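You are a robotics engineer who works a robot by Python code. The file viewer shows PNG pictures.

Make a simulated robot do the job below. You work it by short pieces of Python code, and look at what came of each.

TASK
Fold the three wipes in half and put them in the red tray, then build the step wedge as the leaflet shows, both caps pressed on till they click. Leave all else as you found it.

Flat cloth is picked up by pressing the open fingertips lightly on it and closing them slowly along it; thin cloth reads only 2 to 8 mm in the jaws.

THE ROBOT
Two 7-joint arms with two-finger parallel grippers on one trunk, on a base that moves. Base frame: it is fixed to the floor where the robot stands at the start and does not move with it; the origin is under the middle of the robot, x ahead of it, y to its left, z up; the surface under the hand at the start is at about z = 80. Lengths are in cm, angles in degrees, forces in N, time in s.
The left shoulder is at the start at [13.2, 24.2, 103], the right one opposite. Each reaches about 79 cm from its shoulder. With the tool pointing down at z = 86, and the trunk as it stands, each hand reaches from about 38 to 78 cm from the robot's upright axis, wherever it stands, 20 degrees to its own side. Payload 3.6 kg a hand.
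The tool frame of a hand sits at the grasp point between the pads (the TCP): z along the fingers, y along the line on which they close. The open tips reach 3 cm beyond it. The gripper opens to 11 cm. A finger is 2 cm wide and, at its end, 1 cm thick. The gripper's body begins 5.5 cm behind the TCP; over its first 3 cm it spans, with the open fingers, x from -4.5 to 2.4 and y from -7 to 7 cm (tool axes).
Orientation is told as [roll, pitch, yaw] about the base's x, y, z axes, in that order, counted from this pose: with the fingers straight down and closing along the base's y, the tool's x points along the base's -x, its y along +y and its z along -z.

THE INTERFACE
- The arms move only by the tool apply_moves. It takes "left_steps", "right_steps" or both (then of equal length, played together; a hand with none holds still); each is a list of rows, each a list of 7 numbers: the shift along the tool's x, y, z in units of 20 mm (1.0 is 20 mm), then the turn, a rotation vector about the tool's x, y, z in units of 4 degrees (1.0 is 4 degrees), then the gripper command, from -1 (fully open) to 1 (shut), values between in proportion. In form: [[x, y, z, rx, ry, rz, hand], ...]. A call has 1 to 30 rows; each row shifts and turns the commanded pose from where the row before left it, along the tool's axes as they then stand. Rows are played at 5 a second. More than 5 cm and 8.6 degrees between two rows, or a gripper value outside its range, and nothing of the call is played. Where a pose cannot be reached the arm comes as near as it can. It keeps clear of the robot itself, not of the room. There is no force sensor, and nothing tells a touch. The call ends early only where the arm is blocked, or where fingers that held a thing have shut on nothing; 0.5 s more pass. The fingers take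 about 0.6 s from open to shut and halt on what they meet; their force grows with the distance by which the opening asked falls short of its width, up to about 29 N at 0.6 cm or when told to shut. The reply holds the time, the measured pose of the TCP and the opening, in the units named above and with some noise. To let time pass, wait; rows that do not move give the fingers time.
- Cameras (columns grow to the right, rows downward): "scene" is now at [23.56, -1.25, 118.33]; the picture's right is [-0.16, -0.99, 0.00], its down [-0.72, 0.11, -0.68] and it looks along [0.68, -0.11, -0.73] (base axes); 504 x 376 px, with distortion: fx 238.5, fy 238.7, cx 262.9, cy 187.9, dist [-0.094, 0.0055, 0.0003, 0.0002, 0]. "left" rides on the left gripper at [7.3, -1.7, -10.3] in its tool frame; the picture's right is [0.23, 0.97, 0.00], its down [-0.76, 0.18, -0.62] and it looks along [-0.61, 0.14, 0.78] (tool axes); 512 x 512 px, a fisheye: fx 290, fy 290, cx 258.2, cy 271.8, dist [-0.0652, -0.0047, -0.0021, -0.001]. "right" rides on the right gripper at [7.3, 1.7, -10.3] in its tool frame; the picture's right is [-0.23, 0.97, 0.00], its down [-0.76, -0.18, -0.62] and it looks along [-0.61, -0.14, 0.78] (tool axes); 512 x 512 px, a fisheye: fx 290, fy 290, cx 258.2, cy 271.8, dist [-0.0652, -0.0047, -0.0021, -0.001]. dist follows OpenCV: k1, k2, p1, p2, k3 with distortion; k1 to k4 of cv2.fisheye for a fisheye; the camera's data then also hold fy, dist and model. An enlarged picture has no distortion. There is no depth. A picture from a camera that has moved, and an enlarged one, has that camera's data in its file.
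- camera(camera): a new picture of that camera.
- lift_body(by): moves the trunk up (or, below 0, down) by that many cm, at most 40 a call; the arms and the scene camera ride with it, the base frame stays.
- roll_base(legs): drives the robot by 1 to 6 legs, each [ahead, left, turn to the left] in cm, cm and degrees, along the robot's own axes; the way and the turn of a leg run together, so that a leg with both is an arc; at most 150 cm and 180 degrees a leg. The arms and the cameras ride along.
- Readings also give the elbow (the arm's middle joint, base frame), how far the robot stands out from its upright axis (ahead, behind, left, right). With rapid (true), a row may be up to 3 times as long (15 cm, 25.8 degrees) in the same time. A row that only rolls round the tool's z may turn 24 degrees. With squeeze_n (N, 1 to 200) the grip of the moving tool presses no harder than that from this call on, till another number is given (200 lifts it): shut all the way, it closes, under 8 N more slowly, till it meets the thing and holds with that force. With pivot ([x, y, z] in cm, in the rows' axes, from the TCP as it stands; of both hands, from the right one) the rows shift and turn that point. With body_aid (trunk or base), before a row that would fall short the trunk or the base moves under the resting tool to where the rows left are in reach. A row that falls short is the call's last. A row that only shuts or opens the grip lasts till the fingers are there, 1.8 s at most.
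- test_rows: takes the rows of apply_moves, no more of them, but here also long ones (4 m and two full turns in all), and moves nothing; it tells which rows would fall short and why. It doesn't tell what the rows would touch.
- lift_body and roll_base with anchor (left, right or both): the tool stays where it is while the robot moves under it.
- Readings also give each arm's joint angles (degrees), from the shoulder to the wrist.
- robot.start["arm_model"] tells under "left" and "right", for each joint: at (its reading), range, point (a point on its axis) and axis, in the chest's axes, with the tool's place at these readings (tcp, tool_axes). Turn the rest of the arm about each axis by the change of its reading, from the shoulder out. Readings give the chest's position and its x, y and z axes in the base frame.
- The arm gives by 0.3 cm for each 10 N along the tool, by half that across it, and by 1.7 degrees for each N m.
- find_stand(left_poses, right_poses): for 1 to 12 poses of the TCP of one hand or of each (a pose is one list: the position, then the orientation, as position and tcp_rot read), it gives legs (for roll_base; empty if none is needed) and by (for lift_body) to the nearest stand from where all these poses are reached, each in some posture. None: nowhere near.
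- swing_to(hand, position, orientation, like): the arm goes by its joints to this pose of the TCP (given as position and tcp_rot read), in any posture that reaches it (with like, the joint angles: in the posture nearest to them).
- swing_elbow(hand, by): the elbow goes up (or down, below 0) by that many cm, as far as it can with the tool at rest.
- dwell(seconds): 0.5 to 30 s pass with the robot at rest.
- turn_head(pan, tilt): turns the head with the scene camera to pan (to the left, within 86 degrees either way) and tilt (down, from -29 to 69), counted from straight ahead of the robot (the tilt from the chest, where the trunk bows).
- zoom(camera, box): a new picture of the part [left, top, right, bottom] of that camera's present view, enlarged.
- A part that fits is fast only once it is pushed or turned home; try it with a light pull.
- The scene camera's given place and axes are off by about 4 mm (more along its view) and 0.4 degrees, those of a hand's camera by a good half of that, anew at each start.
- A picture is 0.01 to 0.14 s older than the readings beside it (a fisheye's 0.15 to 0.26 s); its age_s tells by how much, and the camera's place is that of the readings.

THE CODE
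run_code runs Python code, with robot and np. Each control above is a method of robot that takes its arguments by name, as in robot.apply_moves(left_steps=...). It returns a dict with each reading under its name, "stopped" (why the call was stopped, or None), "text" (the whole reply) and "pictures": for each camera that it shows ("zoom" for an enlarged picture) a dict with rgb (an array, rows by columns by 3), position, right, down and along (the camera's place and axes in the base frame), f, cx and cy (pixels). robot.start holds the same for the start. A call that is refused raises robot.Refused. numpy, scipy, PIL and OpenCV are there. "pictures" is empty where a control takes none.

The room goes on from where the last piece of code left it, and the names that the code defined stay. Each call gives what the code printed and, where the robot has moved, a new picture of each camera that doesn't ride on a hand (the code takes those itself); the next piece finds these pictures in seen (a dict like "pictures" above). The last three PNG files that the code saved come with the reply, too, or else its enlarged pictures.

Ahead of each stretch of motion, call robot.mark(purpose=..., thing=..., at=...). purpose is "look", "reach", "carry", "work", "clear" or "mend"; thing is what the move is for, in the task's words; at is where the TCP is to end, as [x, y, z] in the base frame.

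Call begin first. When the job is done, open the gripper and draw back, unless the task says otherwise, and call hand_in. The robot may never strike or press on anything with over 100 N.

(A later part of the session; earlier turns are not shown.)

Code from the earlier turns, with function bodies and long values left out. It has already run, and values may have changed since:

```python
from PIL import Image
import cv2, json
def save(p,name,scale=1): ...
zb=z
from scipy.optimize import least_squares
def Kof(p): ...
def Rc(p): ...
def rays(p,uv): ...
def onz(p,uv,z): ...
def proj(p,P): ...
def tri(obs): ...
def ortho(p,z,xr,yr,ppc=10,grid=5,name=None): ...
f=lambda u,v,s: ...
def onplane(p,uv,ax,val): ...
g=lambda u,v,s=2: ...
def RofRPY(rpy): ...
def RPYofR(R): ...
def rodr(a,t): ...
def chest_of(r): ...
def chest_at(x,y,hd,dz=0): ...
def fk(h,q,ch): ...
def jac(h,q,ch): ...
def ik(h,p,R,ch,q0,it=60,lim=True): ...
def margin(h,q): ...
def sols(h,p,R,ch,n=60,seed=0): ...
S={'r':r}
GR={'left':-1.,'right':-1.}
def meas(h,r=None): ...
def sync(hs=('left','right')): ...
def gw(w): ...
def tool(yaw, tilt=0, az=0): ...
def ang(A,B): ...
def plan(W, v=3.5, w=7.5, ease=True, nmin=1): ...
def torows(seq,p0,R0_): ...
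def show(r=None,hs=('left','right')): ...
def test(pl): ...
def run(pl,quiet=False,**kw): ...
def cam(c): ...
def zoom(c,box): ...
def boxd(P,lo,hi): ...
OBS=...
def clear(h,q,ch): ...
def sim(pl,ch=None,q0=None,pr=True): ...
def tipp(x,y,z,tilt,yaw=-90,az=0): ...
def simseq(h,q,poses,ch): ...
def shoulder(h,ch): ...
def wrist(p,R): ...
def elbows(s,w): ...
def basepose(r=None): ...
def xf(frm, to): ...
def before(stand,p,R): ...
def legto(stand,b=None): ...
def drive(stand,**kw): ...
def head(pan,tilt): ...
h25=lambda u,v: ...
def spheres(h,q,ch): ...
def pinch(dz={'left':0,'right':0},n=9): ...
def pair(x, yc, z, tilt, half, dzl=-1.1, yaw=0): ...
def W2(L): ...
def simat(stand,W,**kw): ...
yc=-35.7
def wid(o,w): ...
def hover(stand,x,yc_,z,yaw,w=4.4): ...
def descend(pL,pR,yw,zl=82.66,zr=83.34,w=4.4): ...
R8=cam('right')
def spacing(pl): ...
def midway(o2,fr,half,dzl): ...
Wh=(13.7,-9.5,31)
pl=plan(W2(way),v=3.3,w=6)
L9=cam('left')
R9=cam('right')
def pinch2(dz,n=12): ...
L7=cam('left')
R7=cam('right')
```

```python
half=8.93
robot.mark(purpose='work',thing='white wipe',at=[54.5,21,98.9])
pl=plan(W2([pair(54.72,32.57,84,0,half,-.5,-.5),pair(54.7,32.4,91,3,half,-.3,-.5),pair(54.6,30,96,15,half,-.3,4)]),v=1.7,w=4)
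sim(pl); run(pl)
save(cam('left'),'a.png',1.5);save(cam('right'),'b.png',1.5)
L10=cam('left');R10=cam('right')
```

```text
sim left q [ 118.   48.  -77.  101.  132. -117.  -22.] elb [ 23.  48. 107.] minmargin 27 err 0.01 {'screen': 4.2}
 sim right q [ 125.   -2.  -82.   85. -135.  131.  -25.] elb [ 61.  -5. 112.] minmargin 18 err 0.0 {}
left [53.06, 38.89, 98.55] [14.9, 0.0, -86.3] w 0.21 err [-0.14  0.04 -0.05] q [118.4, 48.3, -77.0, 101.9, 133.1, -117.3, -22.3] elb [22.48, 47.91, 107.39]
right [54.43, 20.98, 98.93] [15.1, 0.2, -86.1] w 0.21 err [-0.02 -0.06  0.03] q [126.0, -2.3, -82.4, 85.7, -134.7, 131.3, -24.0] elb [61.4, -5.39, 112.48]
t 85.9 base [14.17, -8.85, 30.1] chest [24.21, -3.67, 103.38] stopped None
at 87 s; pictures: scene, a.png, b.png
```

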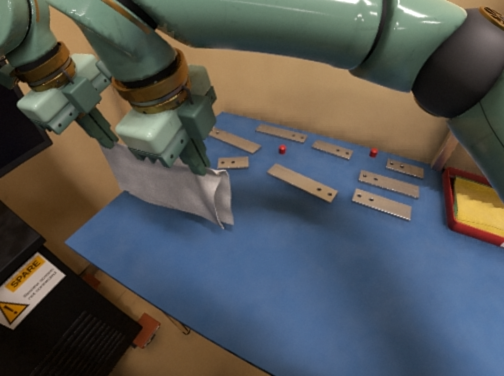

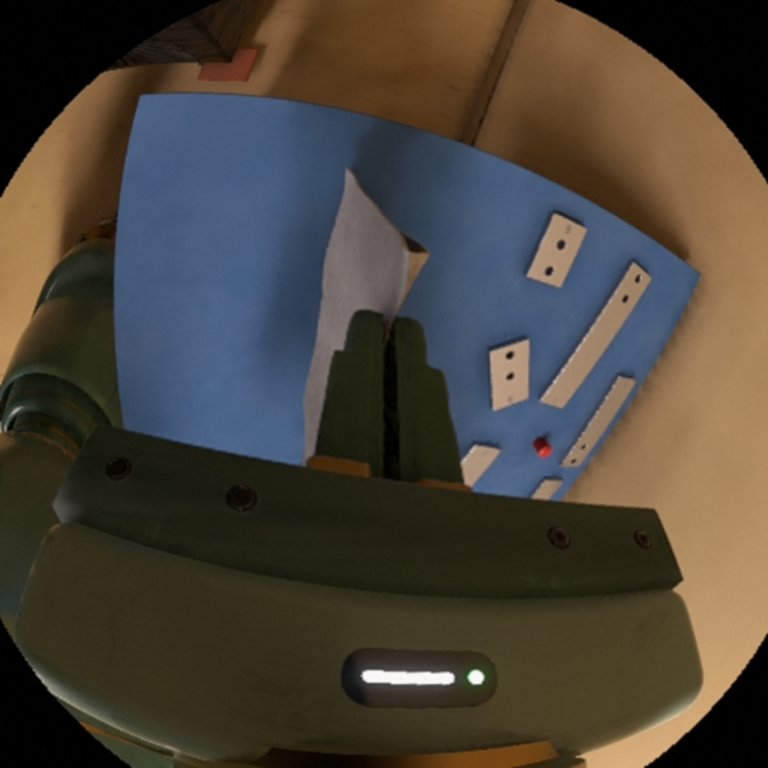

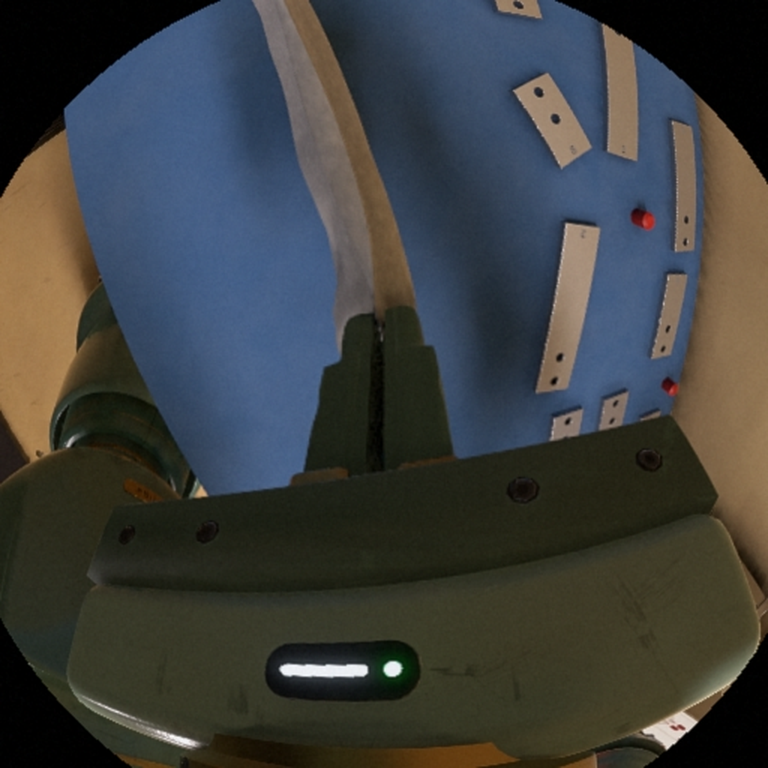

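```python
ZP=[zoom('scene',[200,115,310,205]),zoom('scene',[260,130,360,210]),zoom('scene',[340,140,440,225]),zoom('left',[330,120,480,290]),zoom('right',[330,30,490,190]),zoom('right',[340,140,490,290])]
robot.mark(purpose='carry',thing='white wipe',at=[88,-44.6,85.6])
drive((15.6,-14.7,-12))
way=[pair(72,yc,95.3,38,half,-.35),pair(77,yc,94,44,half,-.35),pair(81.5,yc,91,45,half,-.35),pair(85.5,yc,86.9,41,half,-.4),pair(89.3,yc,82.9,25,half,-.55)]
pl=plan(W2(midway([72,yc,95.3,38,0],[.25,.5,.75],half,-.3)+way),v=2.0,w=4.5); print(spacing(pl)); test(pl); sim(pl)
```

```text
left [76.84, -5.25, 98.53] [14.9, 0.1, -128.3] w 0.21 err [0. 0. 0.] q [118.4, 48.3, -77.0, 101.9, 133.0, -117.3, -22.3] elb [60.2, 21.89, 107.29]
right [65.88, -19.41, 98.89] [15.1, 0.1, -128.1] w 0.21 err [0. 0. 0.] q [126.1, -2.4, -82.4, 85.6, -134.7, 131.3, -24.2] elb [53.3, -43.6, 112.5]
t 89.9 base [16.19, -15.55, -12.0] chest [26.92, -17.55, 103.35] stopped None
(np.float64(17.85), np.float64(17.9))
26 rows: every row is in reach
 sim left q [108.   2. -91.  52.  96. -93.   3.] elb [ 64.  -3. 103.] minmargin 25 err 0.0 {'shelf': 1.8, 'leg': 4.8, 'wall': 4.2, 'leaflet': 5.7}
 sim right q [ 107.   16.  -86.   52. -128.   82.  -88.] elb [ 53. -54. 102.] minmargin 17 err 0.0 {'cab': 2.3, 'shelf': 3.3, 'wall': 4.2, 'leaflet': 5.2}
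at 91 s; pictures: scene, 149_zoom.png, 150_zoom.png, 151_zoom.png
```

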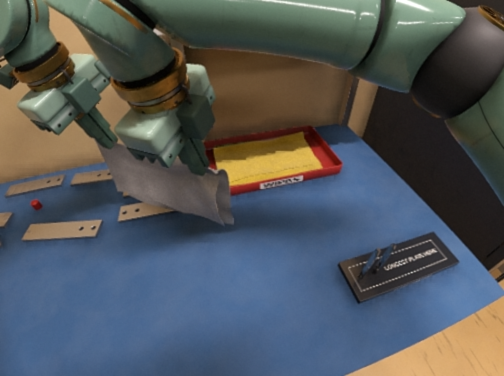

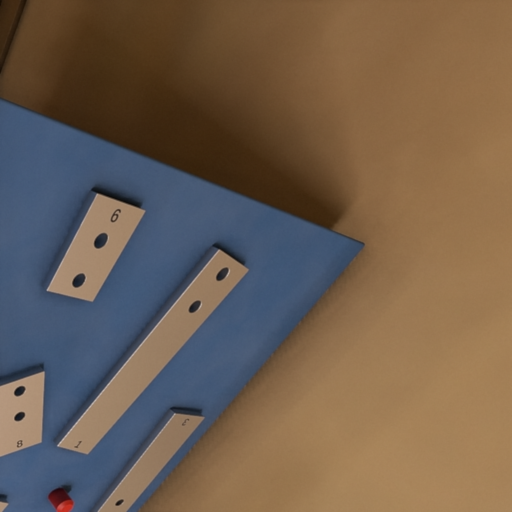

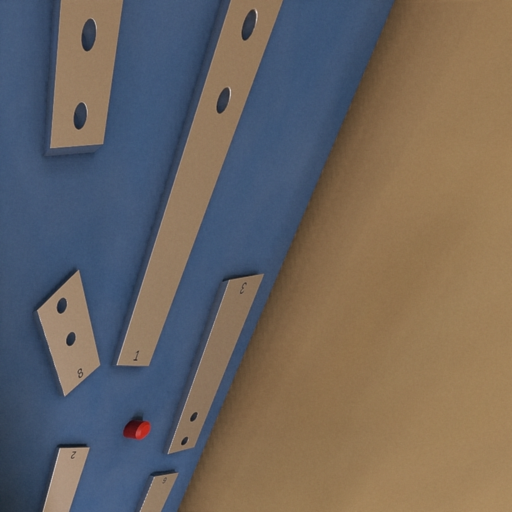

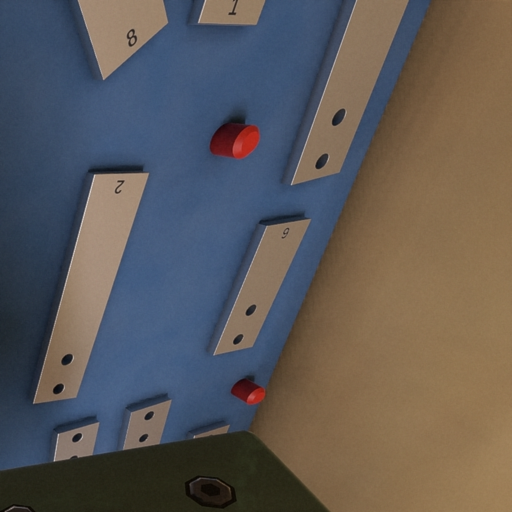

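```python
way=[pair(70.8,-18.5,95.8,23,half,-.3,-26),pair(70.6,-25.5,95.6,31,half,-.3,-14),pair(72,-32.5,95.3,38,half,-.3,-4),pair(77,yc,94,44,half,-.35),pair(81.5,yc,91,45,half,-.35),pair(85.5,yc,86.9,41,half,-.4),pair(89.3,yc,82.9,25,half,-.55)]
pl=plan(W2(way),v=2.0,w=4.5); print(spacing(pl)); test(pl); sim(pl)
def minclear(pl,keys=None):
    ch=chest_of(S['r']); m=99
    for h in pl:
        q=np.array(S['r'][h+'_joint angles'],float)
        for p,R,g_ in pl[h]:
            q,e=ik(h,p,R,ch,q); c=clear(h,q,ch); m=min([m]+[v for k,v in c.items() if keys is None or k in keys])
    return m
if minclear(pl)>2.5 and spacing(pl)[1]<18.2:
    run(pl)
    save(cam('left'),'a.png',2);save(cam('right'),'b.png',2); save(zoom('scene',[180,100,360,220]),'c.png',2)
```

```text
(np.float64(17.8), np.float64(17.91))
25 rows: every row is in reach
 sim left q [108.   2. -90.  52.  95. -94.   3.] elb [ 64.  -3. 102.] minmargin 25 err 0.0 {'shelf': 3.3, 'leg': 4.8, 'wall': 4.2, 'leaflet': 5.7}
 sim right q [ 107.   16.  -86.   52. -127.   82.  -87.] elb [ 53. -54. 102.] minmargin 17 err 0.0 {'cab': 2.9, 'shelf': 3.3, 'wall': 4.2, 'leaflet': 5.2}
left [88.01, -26.76, 85.13] [25.1, -0.1, -90.1] w 0.21 err [-0.02  0.01  0.06] q [107.8, 2.1, -89.8, 52.4, 95.0, -93.6, 2.7] elb [63.89, -2.48, 102.6]
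right [88.06, -44.54, 85.73] [25.3, -0.1, -89.9] w 0.21 err [0.03 0.09 0.11] q [107.0, 16.4, -86.4, 53.1, -127.3, 81.4, -86.9] elb [52.41, -53.79, 102.3]
t 97.8 base [16.19, -15.54, -11.9] chest [26.9, -17.52, 103.43] stopped None
at 98 s; pictures: scene, a.png, b.png, c.png
```

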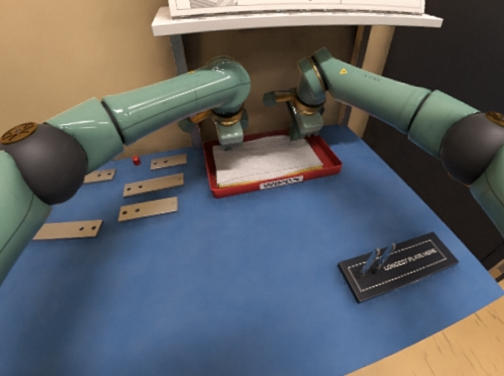

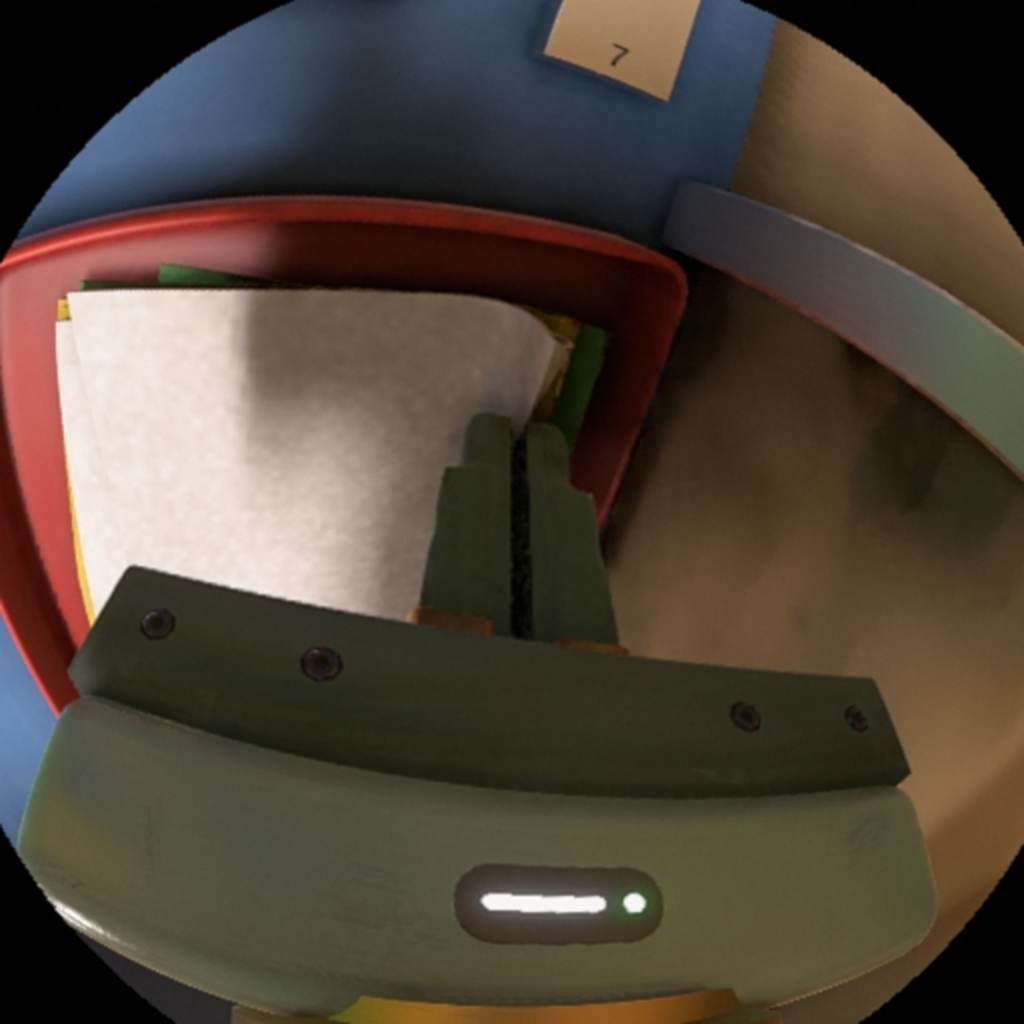

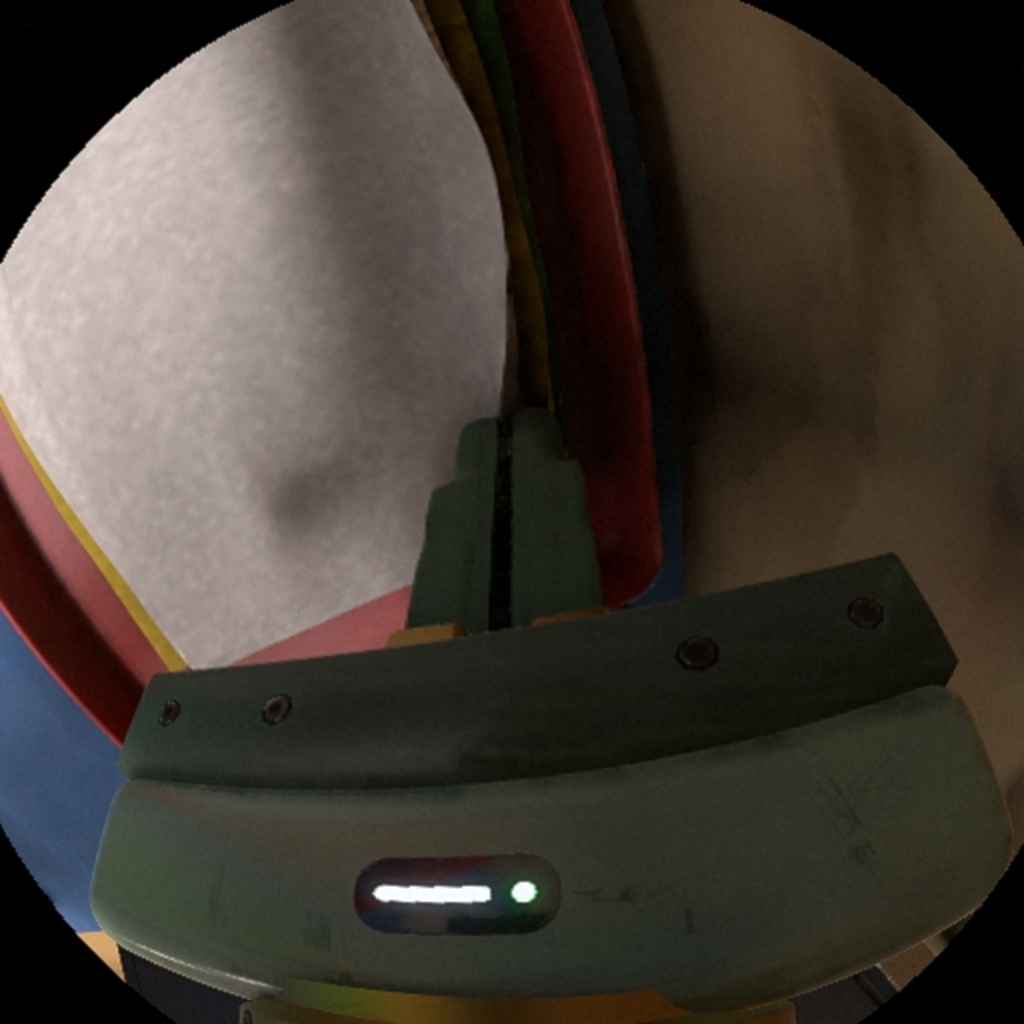

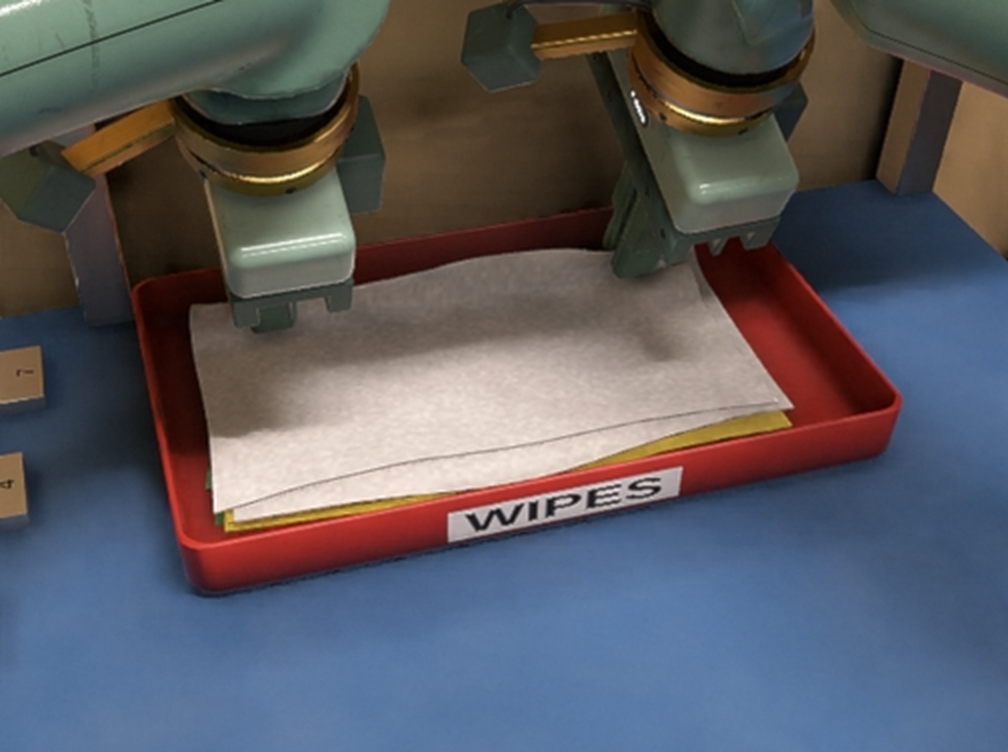

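```python
robot.mark(purpose='clear',thing='white wipe',at=[89.3,-44.6,86.1])
pl=plan(W2([wid(pair(90.0,yc,83.2,27,half,-.55),1.5),wid(pair(90.8,yc,83.5,30,half,-.55),1.5)]),v=.5,w=2,ease=False); run(pl)
ortho(R10,81.3,(66,98),(-18,48),18,2,'a.png'); ortho(R8,81.3,(66,98),(-18,48),18,2,'b.png'); ortho(L10,80.6,(66,98),(-18,48),18,2,'c.png')
```

```text
left [89.32, -26.83, 85.59] [29.9, -0.2, -90.1] w 1.5 err [ 0.02 -0.06  0.04] q [108.0, 2.1, -90.9, 52.7, 89.8, -90.2, 2.9] elb [63.89, -2.48, 102.6]
right [89.32, -44.6, 86.18] [30.1, 0.1, -90.1] w 1.5 err [0.02 0.03 0.08] q [106.1, 16.8, -85.2, 53.8, -129.1, 76.6, -83.9] elb [52.41, -54.01, 101.9]
t 99.0 base [16.19, -15.54, -11.9] chest [26.9, -17.53, 103.43] stopped None
at 99 s; pictures: scene, a.png, b.png, c.png
```

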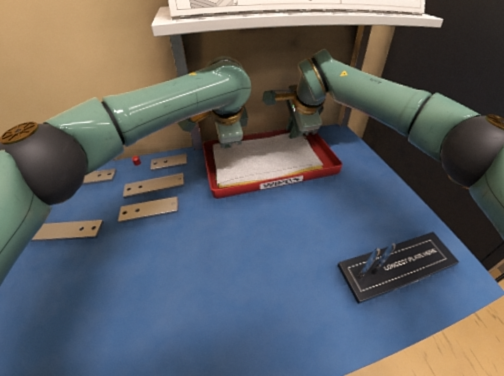

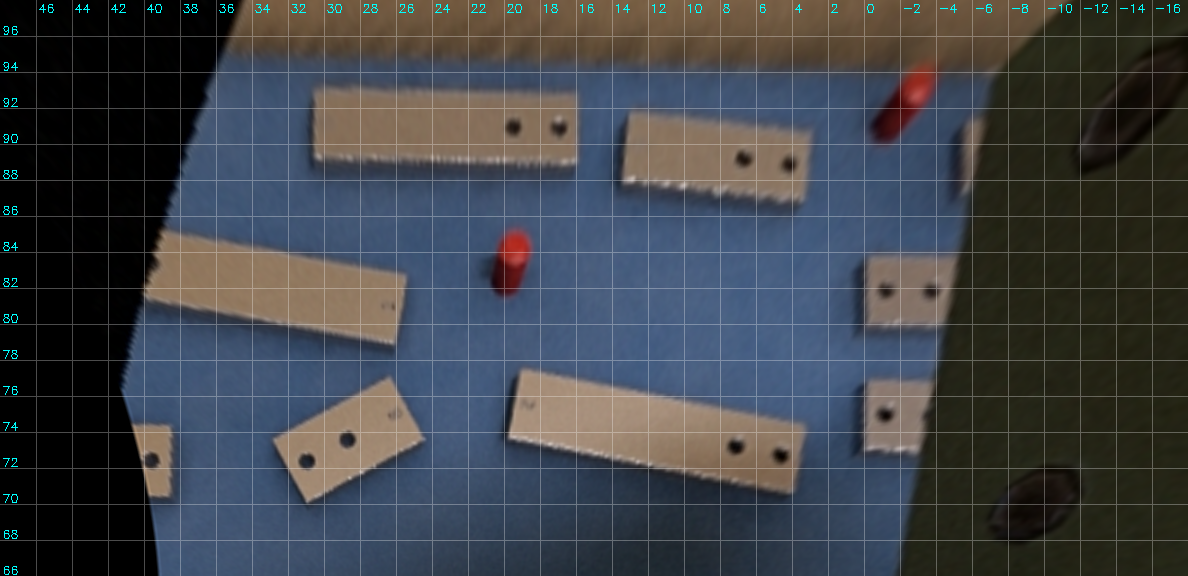

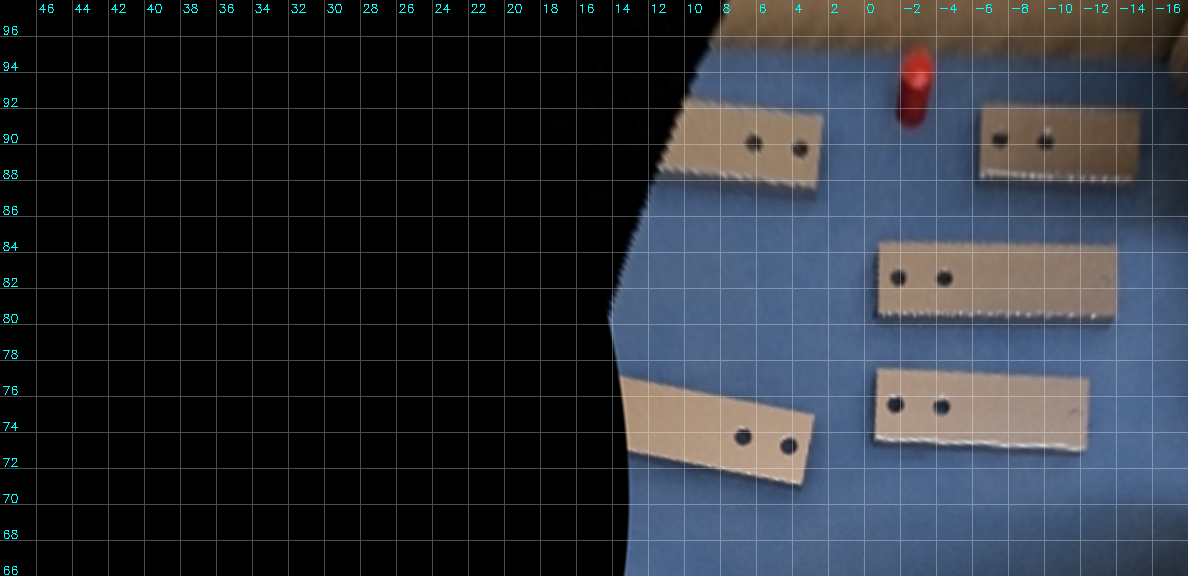

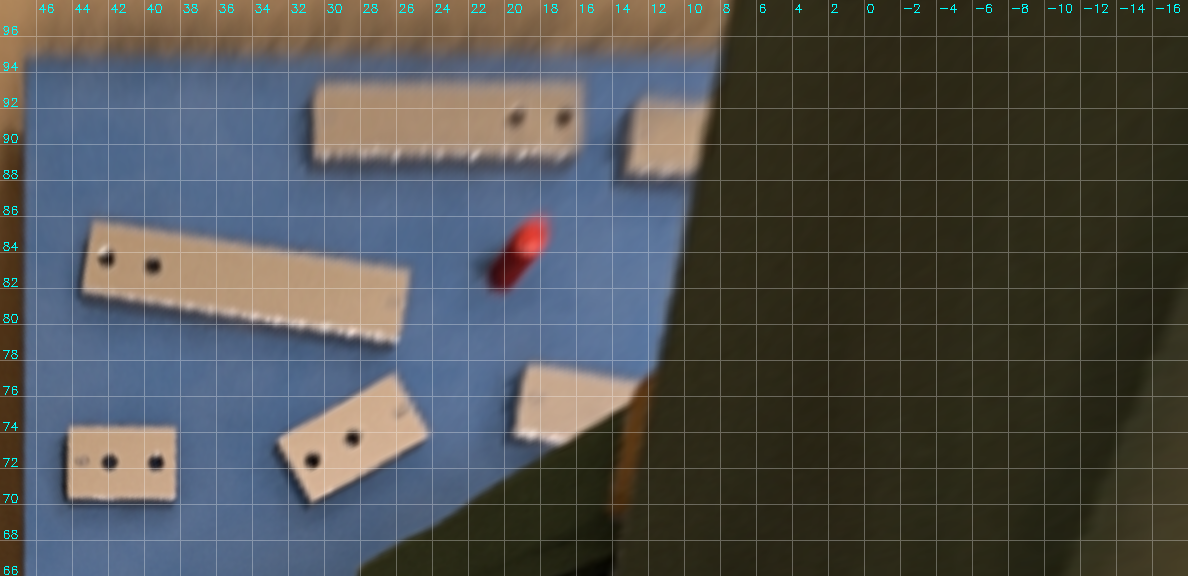

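```python
def tooltf(p,h,r=None):
    P,R=meas(h,r); q=dict(p); q['position']=R.T@(p['position']-P)
    for k in('right','down','along'): q[k]=R.T@p[k]
    return q
Lc=cam('left'); Lt=tooltf(Lc,'left'); print(Lt['position'],Lt['right'],Lt['down'],Lt['along'])
print('body corners',onplane(Lt,[g(130,567),g(878,678)],2,-5.5),onplane(Lt,[g(70,670),g(910,775),g(20,850),g(937,910)],0,2.4))
ortho(L10,0,(60,120),(45,130),10,5,'a.png')
zp=zoom('scene',[335,225,465,310]); save(zp,'b.png',2.5)
save(zoom('scene',[180,100,360,220]),'c.png',2)
```

```text
[  7.26  -1.63 -10.27] [0.23 0.97 0.  ] [-0.76  0.18 -0.62] [-0.61  0.14  0.78]
body corners [[ 1.99 -5.78 -5.5 ]
 [ 2.15  5.78 -5.5 ]] [[ 2.4  -5.47 -7.61]
 [ 2.4   5.24 -7.63]
 [ 2.4  -5.25 -9.94]
 [ 2.4   5.03 -9.95]]
at 99 s; pictures: a.png, b.png, c.png
```

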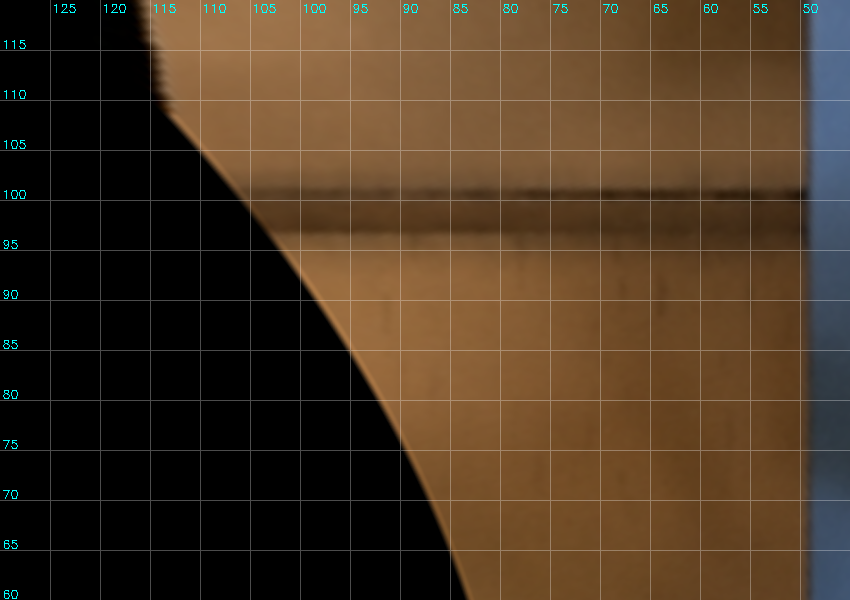

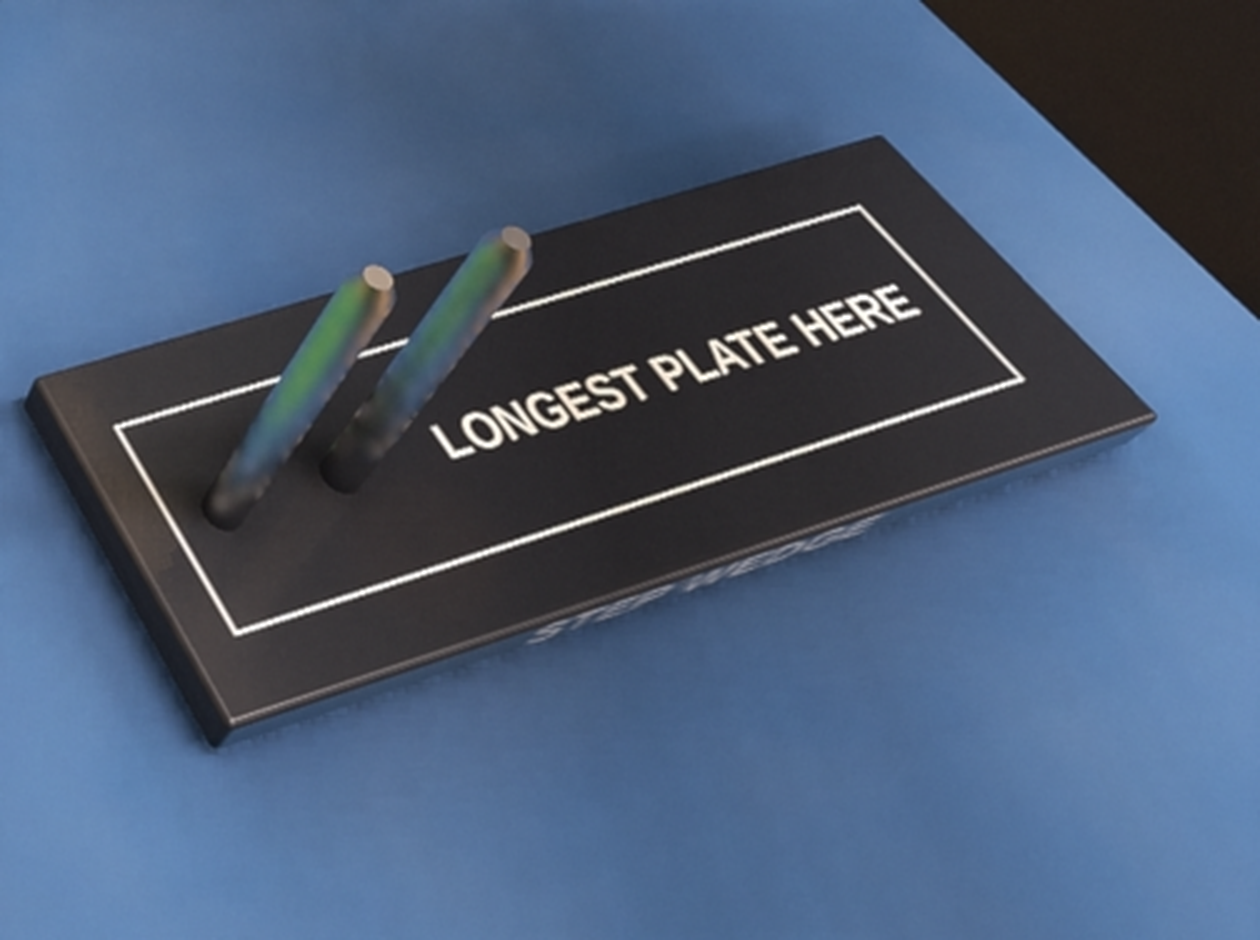

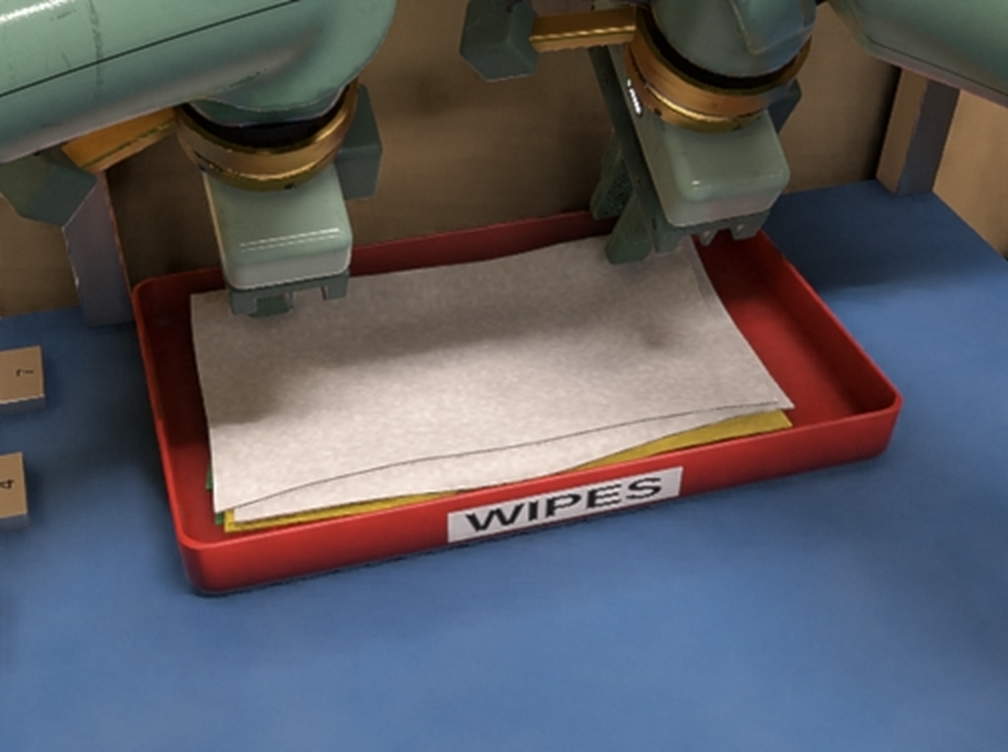

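```python
print('outline',onz(zp,[h25(117,427),h25(237,634),h25(1023,379),h25(860,207)],81.4))
print('feet',onz(zp,[h25(226,510),h25(342,472)],81.4))
for zt in(90,90.5,91): print(zt,onz(zp,[h25(377,277),h25(515,240)],zt).ravel())
print('tips',tri([(zp,h25(377,277)),(zb,g(645,660))]),tri([(zp,h25(515,240)),(zb,g(543,678))]))
PL={1:(82.4,34.4,81,17.7),2:(74.4,11.2,-100.5,16.3),3:(91.3,23.1,-90.5,14.8),4:(82.5,-7.3,89.5,13.3),5:(75.3,-6.5,88,11.8),6:(90.1,7.8,-96,10.4),7:(90.1,-10.8,88.5,8.9),8:(73.6,28.4,119,7.4),9:(72.3,41.2,-90,6.0)}
OBS['wall']=([97.3,-200,0],[120,200,250])
def yawof(hd): # unwrapped tool yaw whose x axis points along heading hd
    y=hd-180
    return y+360 if y<-180 else y
def simyaw(q,ch,keys,h='left',pr=True):
    # keys: (label,xyz,yaw)
    out=[]
    for i in range(1,len(keys)):
        a,b=keys[i-1],keys[i]; n=max(2,int(max(np.linalg.norm(np.subtract(a[1],b[1]))/4,abs(a[2]-b[2])/10))); me=0;mm=999;cl={}
        for s in np.arange(1,n+1)/n:
            q,e=ik(h,np.array(a[1])+(np.subtract(b[1],a[1]))*s,tool(a[2]+(b[2]-a[2])*s),ch,q); me=max(me,e);mm=min(mm,margin(h,q))
            for k,v in clear(h,q,ch).items(): cl[k]=min(cl.get(k,99),v)
        if pr and b[0]: print(b[0],q.round(0),'elb',fk(h,q,ch)[2][3].round(0),'m',round(mm),'e',round(me,2),{k:v for k,v in cl.items() if v<3 and k!='posts'})
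    return q
for A in [(14.5,-12,-35)]:
    ch=chest_at(*A); q,e=ik('left',np.array([65,-15,92.]),tool(-90),ch,[110,20,-80,120,130,-120,40]); print(A,q,e,shoulder('left',ch))
    keys=[('',[65,-15,92],-90)]
    for k,(x,y,hd,L) in PL.items():
        yw=yawof(hd); x=min(x,90); yp=-40.2-L/2
        keys+=[('',[x,y,88],yw),('pick%d'%k,[x,y,83.1],yw),('',[x,y,87],yw),('',[62,-15,95],-90+(yw+90)*.3),('',[50,yp,95],-90),('place%d'%k,[50,yp,84+.8*k],-90),('',[50,yp,95],-90),('',[62,-15,95],-90)]
    simyaw(q,ch,keys)
```

```text
outline [[ 52.12 -39.8   81.4 ]
 [ 47.94 -39.74  81.4 ]
 [ 47.63 -57.9   81.4 ]
 [ 51.81 -57.93  81.4 ]]
feet [[ 50.02 -40.9   81.4 ]
 [ 50.02 -43.51  81.4 ]]
90 [ 50.07 -40.8   90.    49.99 -43.4   90.  ]
90.5 [ 49.88 -40.45  90.5   49.79 -43.    90.5 ]
91 [ 49.68 -40.1   91.    49.6  -42.61  91.  ]
tips (array([ 50.11, -41.04,  89.74]), [0.089, 0.089]) (array([ 49.95, -43.53,  89.9 ]), [0.094, 0.094])
(14.5, -12, -35) [ 117.7    64.7   -83.77  128.97  144.97 -122.61   52.88] 4.522703216392383e-05 [ 39.04   0.31 103.  ]
pick1 [ 128.  102. -104.   59.  121. -113.  -70.] elb [ 54.  28. 101.] m 41 e 0.0 {}
place1 [ 103.   -6.  -82.   77.  124. -120.   68.] elb [ 61. -22. 101.] m 17 e 0.0 {}
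pick2 [ 113.  107.  -95.  115.  124. -109.  158.] elb [ 52.  29. 102.] m 10 e 0.0 {}
place2 [  95.   -7.  -71.   79.  124. -136.   78.] elb [ 60. -22.  97.] m 16 e 0.0 {}
pick3 [  88.   85.  -69.   55.  123. -109.  130.] elb [ 61.  23. 102.] m 39 e 0.0 {'wall': 0.6}
place3 [  86.  -10.  -59.   82.  135. -164.   98.] elb [ 58. -23.  93.] m 0 e 0.0 {}
pick4 [  60.   57.  -24.   97.  130. -151.   27.] elb [65. 13. 92.] m 12 e 0.0 {}
place4 [  95.   -5.  -68.   84.  130. -144.   85.] elb [ 61. -22.  97.] m 18 e 0.0 {}
pick5 [  53.   69.  -27.  116.  129. -135.   28.] elb [63. 19. 95.] m 25 e 0.0 {}
place5 [  96.   -4.  -69.   86.  132. -143.   86.] elb [ 61. -21.  98.] m 19 e 0.0 {}
pick6 [  90.   78.  -69.   74.  122. -113.  151.] elb [ 64.  20. 101.] m 18 e 0.0 {'wall': 0.5}
place6 [  92.   -5.  -63.   88.  140. -159.   99.] elb [ 61. -21.  96.] m 5 e 0.0 {}
pick7 [  72.   39.  -18.   71.  117. -164.   19.] elb [68.  3. 90.] m 0 e 0.0 {'leg': 2.7, 'wall': 0.6}
place7 [ 100.   -1.  -71.   90.  136. -140.   87.] elb [ 63. -20. 100.] m 22 e 0.0 {}
pick8 [ 101.  120.  -89.   96.  125. -102.  -18.] elb [ 45.  31. 105.] m 27 e 0.0 {}
place8 [ 100.   -0.  -69.   92.  139. -144.   91.] elb [ 63. -20.  99.] m 20 e 0.0 {}
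pick9 [ 95. 119. -90.  69. 130. -98. 104.] elb [ 46.  31. 106.] m 28 e 0.0 {}
place9 [  95.   -2.  -62.   93.  151. -164.  108.] elb [ 62. -20.  97.] m 0 e 0.0 {}
at 99 s; pictures: none, as the robot has not moved
```

```python
A=(14.5,-12,-33)
OBS['posts']=([49.5,-44,80],[50.6,-40.3,90.2])
Rz,t=xf((0,0,0),basepose())
pk=(Rz@np.array([36,-27,100.])+t,Rz@tool(-65),None)
hv=before(A,[81,30,91],tool(-99))
W={'left':[pair(89.4,yc,85.1,35,half,-.6)['left'],pair(83.5,yc+1,87.7,42,half,-.6)['left'],tipp(73,-17,89.5,30)+(None,),tipp(69,5,89.5,10,-85)+(4,),hv+(6.4,)],
   'right':[pair(89.4,yc,85.1,35,half)['right'],pair(83.5,yc+1,87.7,42,half)['right'],tipp(73,-40,92,32)+(None,),tipp(59,-40,96,15,-85)+(None,),pk]}
pl=plan(W,v=3.6,w=6); test(pl); qq=sim(pl); print(hv[0],pk[0])
for fr in(0,.25,.5,.75,1):
    b=basepose()+(np.array(A)-basepose())*fr
    print(fr,[{k:v for k,v in clear(h,qq[h],chest_at(*b)).items() if v<8} for h in qq])
```

```text
26 rows: every row is in reach
 sim left q [ 133.  101.  -93.   73.  132. -139.  -42.] elb [ 38.  37. 101.] minmargin 17 err 0.01 {'screen': 5.5, 'shelf': 3.7, 'leg': 5.3, 'leaflet': 5.8}
 sim right q [ 138.   69.  -84.  135. -107.  133.  -94.] elb [ 30. -72. 110.] minmargin 8 err 0.01 {'cab': 3.3, 'shelf': 3.1, 'leaflet': 5.2}
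[63.11 47.58 91.  ] [ 45.85 -49.38 100.  ]
0 [{'screen': 5.7}, {}]
0.25 [{}, {}]
0.5 [{}, {}]
0.75 [{}, {}]
1 [{}, {}]
at 99 s; pictures: scene
```

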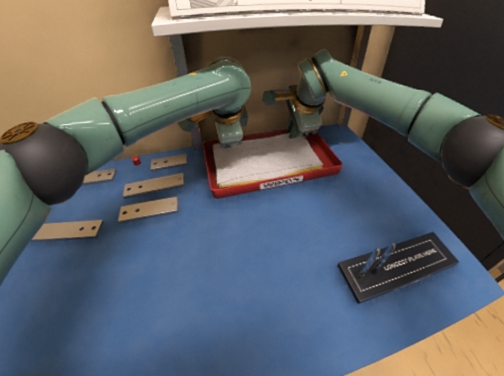

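```python
robot.mark(purpose='reach',thing='plate 1 (longest)',at=[81,30,91])
run(pl)
save(zoom('scene',[180,100,360,220]),'c.png',2)
drive(A)
La=cam('left'); save(La,'a.png',2)
ortho(La,80.65,(68,100),(14,50),28,2,'b.png')
```

```text
left [63.02, 47.52, 91.0] [0.1, -0.1, -77.8] w 6.3 err [-0.09 -0.06  0.  ] q [133.2, 101.1, -93.0, 73.7, 133.1, -139.8, -41.0] elb [37.59, 36.81, 101.22]
right [45.8, -49.35, 99.99] [0.2, 0.1, -77.0] w 1.5 err [-0.05  0.03 -0.01] q [138.3, 69.1, -83.9, 134.8, -106.9, 133.3, -93.3] elb [29.5, -71.5, 109.81]
t 104.8 base [16.19, -15.54, -11.9] chest [26.94, -17.51, 103.26] stopped None
left [80.61, 30.05, 91.03] [0.1, 0.0, -98.7] w 6.3 err [0. 0. 0.] q [133.2, 101.0, -93.0, 73.7, 133.0, -139.8, -40.9] elb [53.0, 29.11, 101.19]
right [29.96, -54.32, 100.03] [0.2, 0.0, -98.0] w 1.5 err [0. 0. 0.] q [138.4, 69.0, -83.9, 134.9, -106.9, 133.4, -93.3] elb [6.79, -69.2, 109.9]
t 106.5 base [14.07, -11.82, -33.1] chest [23.7, -17.88, 103.27] stopped None
at 107 s; pictures: scene, c.png, a.png, b.png
```

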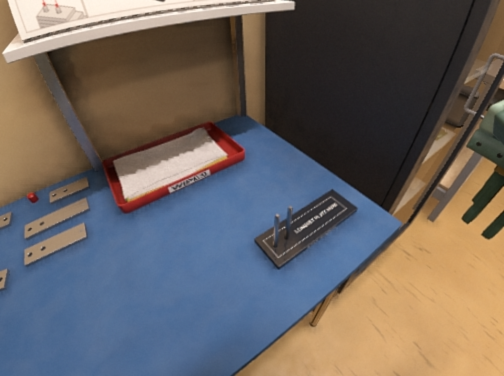

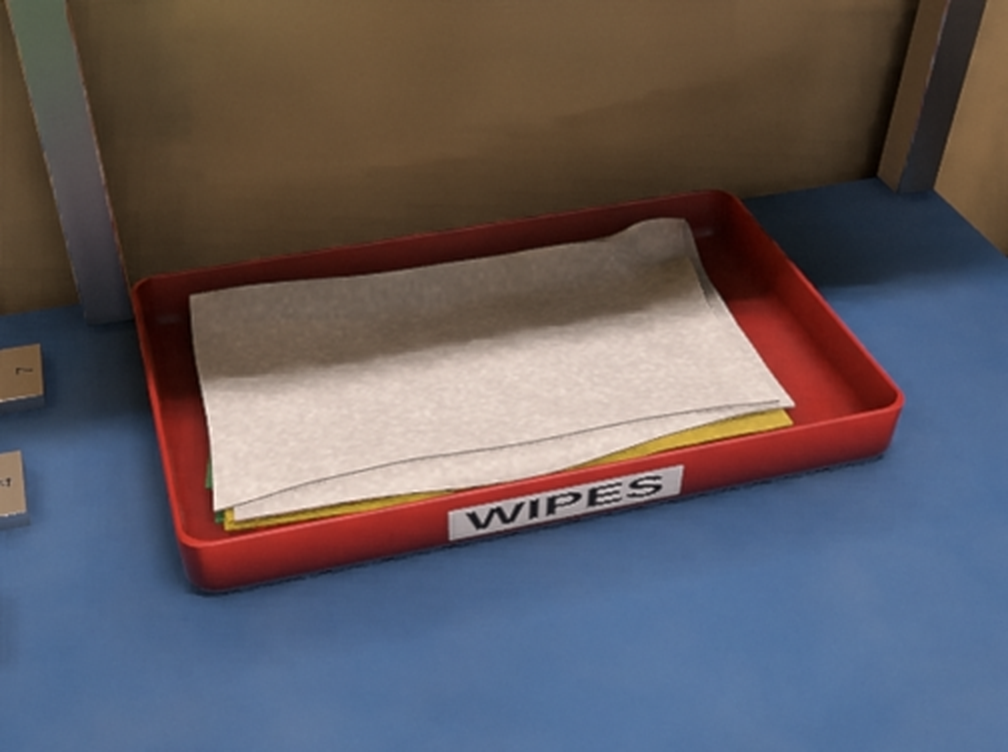

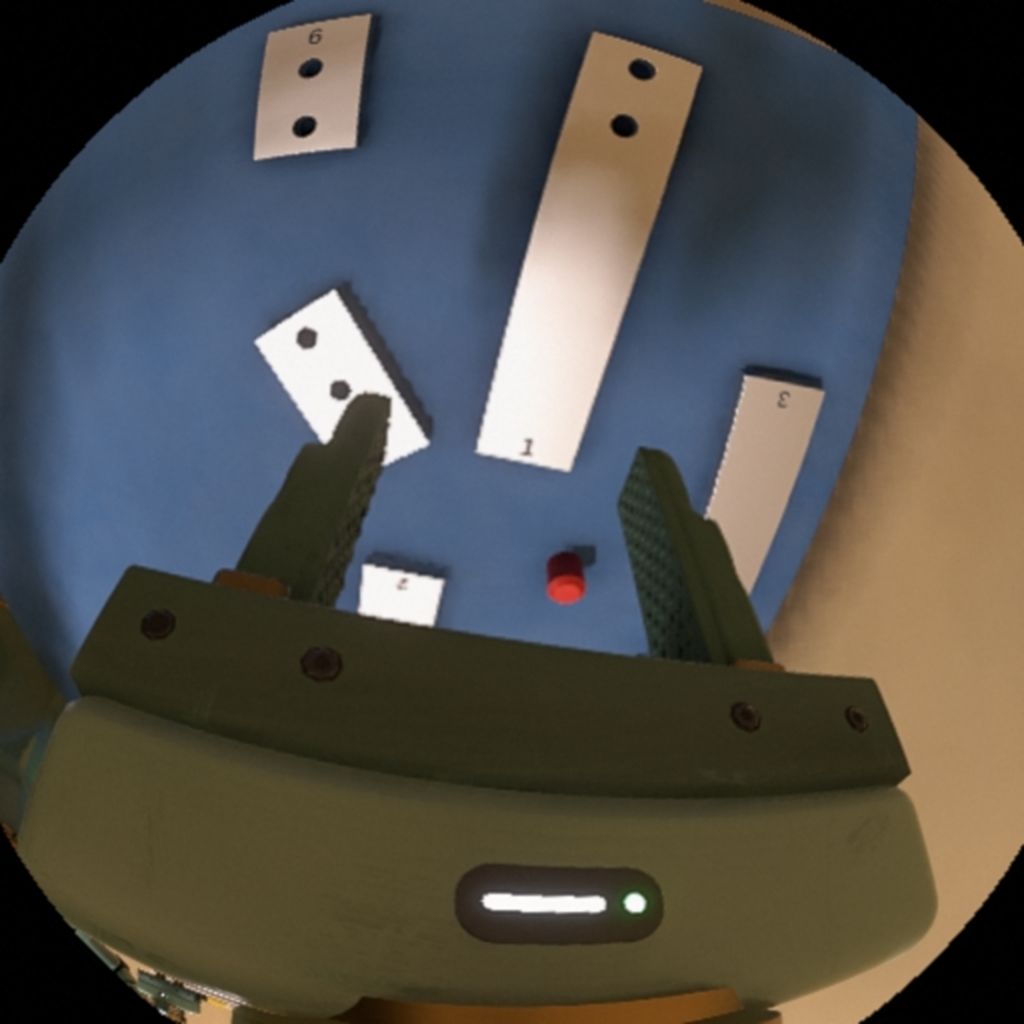

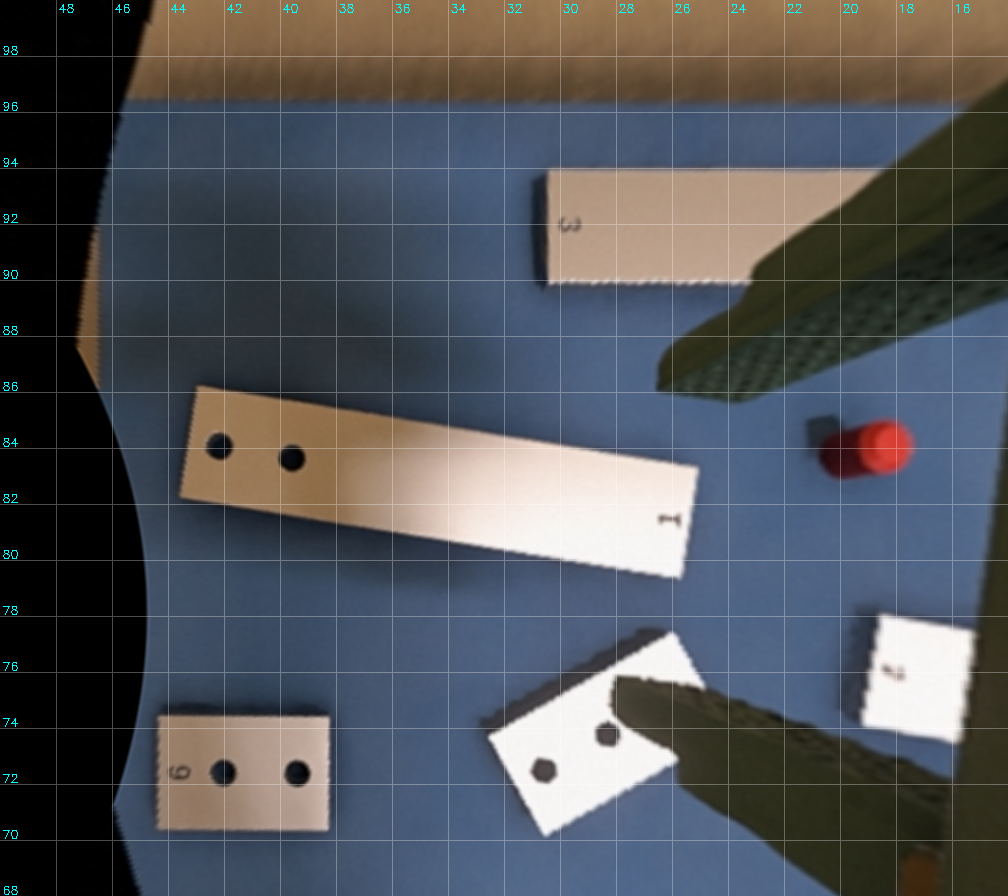

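```python
from scipy.ndimage import map_coordinates, gaussian_filter
def zat(c,p,P,half):
    u,v=proj(p,P)[0]; u=np.clip(u,half,(512 if c!='scene' else 504)-half); v=np.clip(v,half,(512 if c!='scene' else 376)-half)
    return zoom(c,[u-half,v-half,u+half,v+half])
def samp(p,P,sig=1.0):
    key='_s%g'%sig
    if key not in p: p[key]=gaussian_filter(p['rgb'].astype(float),(sig,sig,0))
    uv=proj(p,P.reshape(-1,3)); return np.stack([map_coordinates(p[key][...,k],[uv[:,1],uv[:,0]],order=1,mode='nearest') for k in range(3)],-1).reshape(P.shape[:-1]+(3,))
def circ(p,c,z,r0,span=(.25,.12,.07),sign=0):
    # edge-based circle fit on the plane z of p's frame
    c=np.array(c[:2],float); r=r0; A=np.linspace(0,2*np.pi,72,endpoint=False); U=np.c_[np.cos(A),np.sin(A)]
    for sp in span:
        rs=np.linspace(max(.03,r-sp),r+sp,61); P=c+U[:,None,:]*rs[None,:,None]; I=samp(p,np.concatenate([P,np.full(P.shape[:2]+(1,),z)],-1))
        D=np.gradient(I,axis=1); Gm=np.linalg.norm(D,axis=2) if sign==0 else np.maximum(0,sign*D.sum(2))
        k=Gm[:,1:-1].argmax(1)+1; i=np.arange(len(A)); a,b,cc=Gm[i,k-1],Gm[i,k],Gm[i,k+1]; off=np.clip(.5*(a-cc)/np.minimum(a-2*b+cc,-1e-9),-.5,.5)
        E=c+U*(rs[k]+off*(rs[1]-rs[0]))[:,None]; w=np.minimum(1,b/np.median(b))
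        s=least_squares(lambda x:np.r_[w*(np.linalg.norm(E-x[:2],axis=1)-x[2]),.3*(x[2]-r0)],[*c,r],loss='cauchy',f_scale=.012).x; c,r=s[:2],s[2]
    res=np.abs(np.linalg.norm(E-c,axis=1)-r); return c,r,float((res<.02).mean())
def findhole(p,c,z,r=.46,search=.8):
    xs=np.arange(-search,search+.01,.05); X,Y=np.meshgrid(xs,xs,indexing='ij'); C=np.stack([X+c[0],Y+c[1]],-1)
    A=np.linspace(0,2*np.pi,24,endpoint=False); U=np.c_[np.cos(A),np.sin(A)]
    def ring(rr): P=C[:,:,None,:]+U*rr; return samp(p,np.concatenate([P,np.full(P.shape[:3]+(1,),z)],-1),1.5)
    o=ring(r+.09); i=ring(r-.09); sc=np.sqrt(np.linalg.norm(o-i,axis=3)).mean(2)
    k=np.unravel_index(sc.argmax(),sc.shape); return circ(p,C[k],z,r,span=(.12,.07,.05))
def draw(p,circles,name,scale=2,pts=()):
    im=cv2.resize(p['rgb'],None,fx=scale,fy=scale,interpolation=cv2.INTER_CUBIC); A=np.linspace(0,2*np.pi,24,endpoint=False)
    for c,z,r,col in circles:
        for u,v in proj(p,np.c_[c[0]+r*np.cos(A),c[1]+r*np.sin(A),np.full(24,z)]): cv2.circle(im,(int(round((u+.5)*scale-.5)),int(round((v+.5)*scale-.5))),1,col,-1)
    for P in pts:
        u,v=proj(p,P)[0]; cv2.drawMarker(im,(int(round((u+.5)*scale-.5)),int(round((v+.5)*scale-.5))),(255,0,255),0,12,1)
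    if name: Image.fromarray(im).save(name)
    return im
np.set_printoptions(precision=3)
za=zat('left',La,[83.8,40.9,80.75],45)
h1=findhole(za,[84.1,42.2],80.75);h2=findhole(za,[83.65,39.6],80.75); print(h1,h2,np.linalg.norm(h1[0]-h2[0]))
draw(za,[(h1[0],80.75,h1[1],(0,255,0)),(h2[0],80.75,h2[1],(0,255,0))],'a.png')
zb1=zat('left',La,[81.4,25.5,80.75],45); save(zb1,'b.png',2)
zb2=zat('left',La,[74,29,80.75],55); save(zb2,'c.png',2)
```

```text
(array([84.083, 42.143]), np.float64(0.48686247901177293), 1.0) (array([83.668, 39.559]), np.float64(0.4833191331776607), 0.9583333333333334) 2.617115284219329
at 107 s; pictures: a.png, b.png, c.png
```

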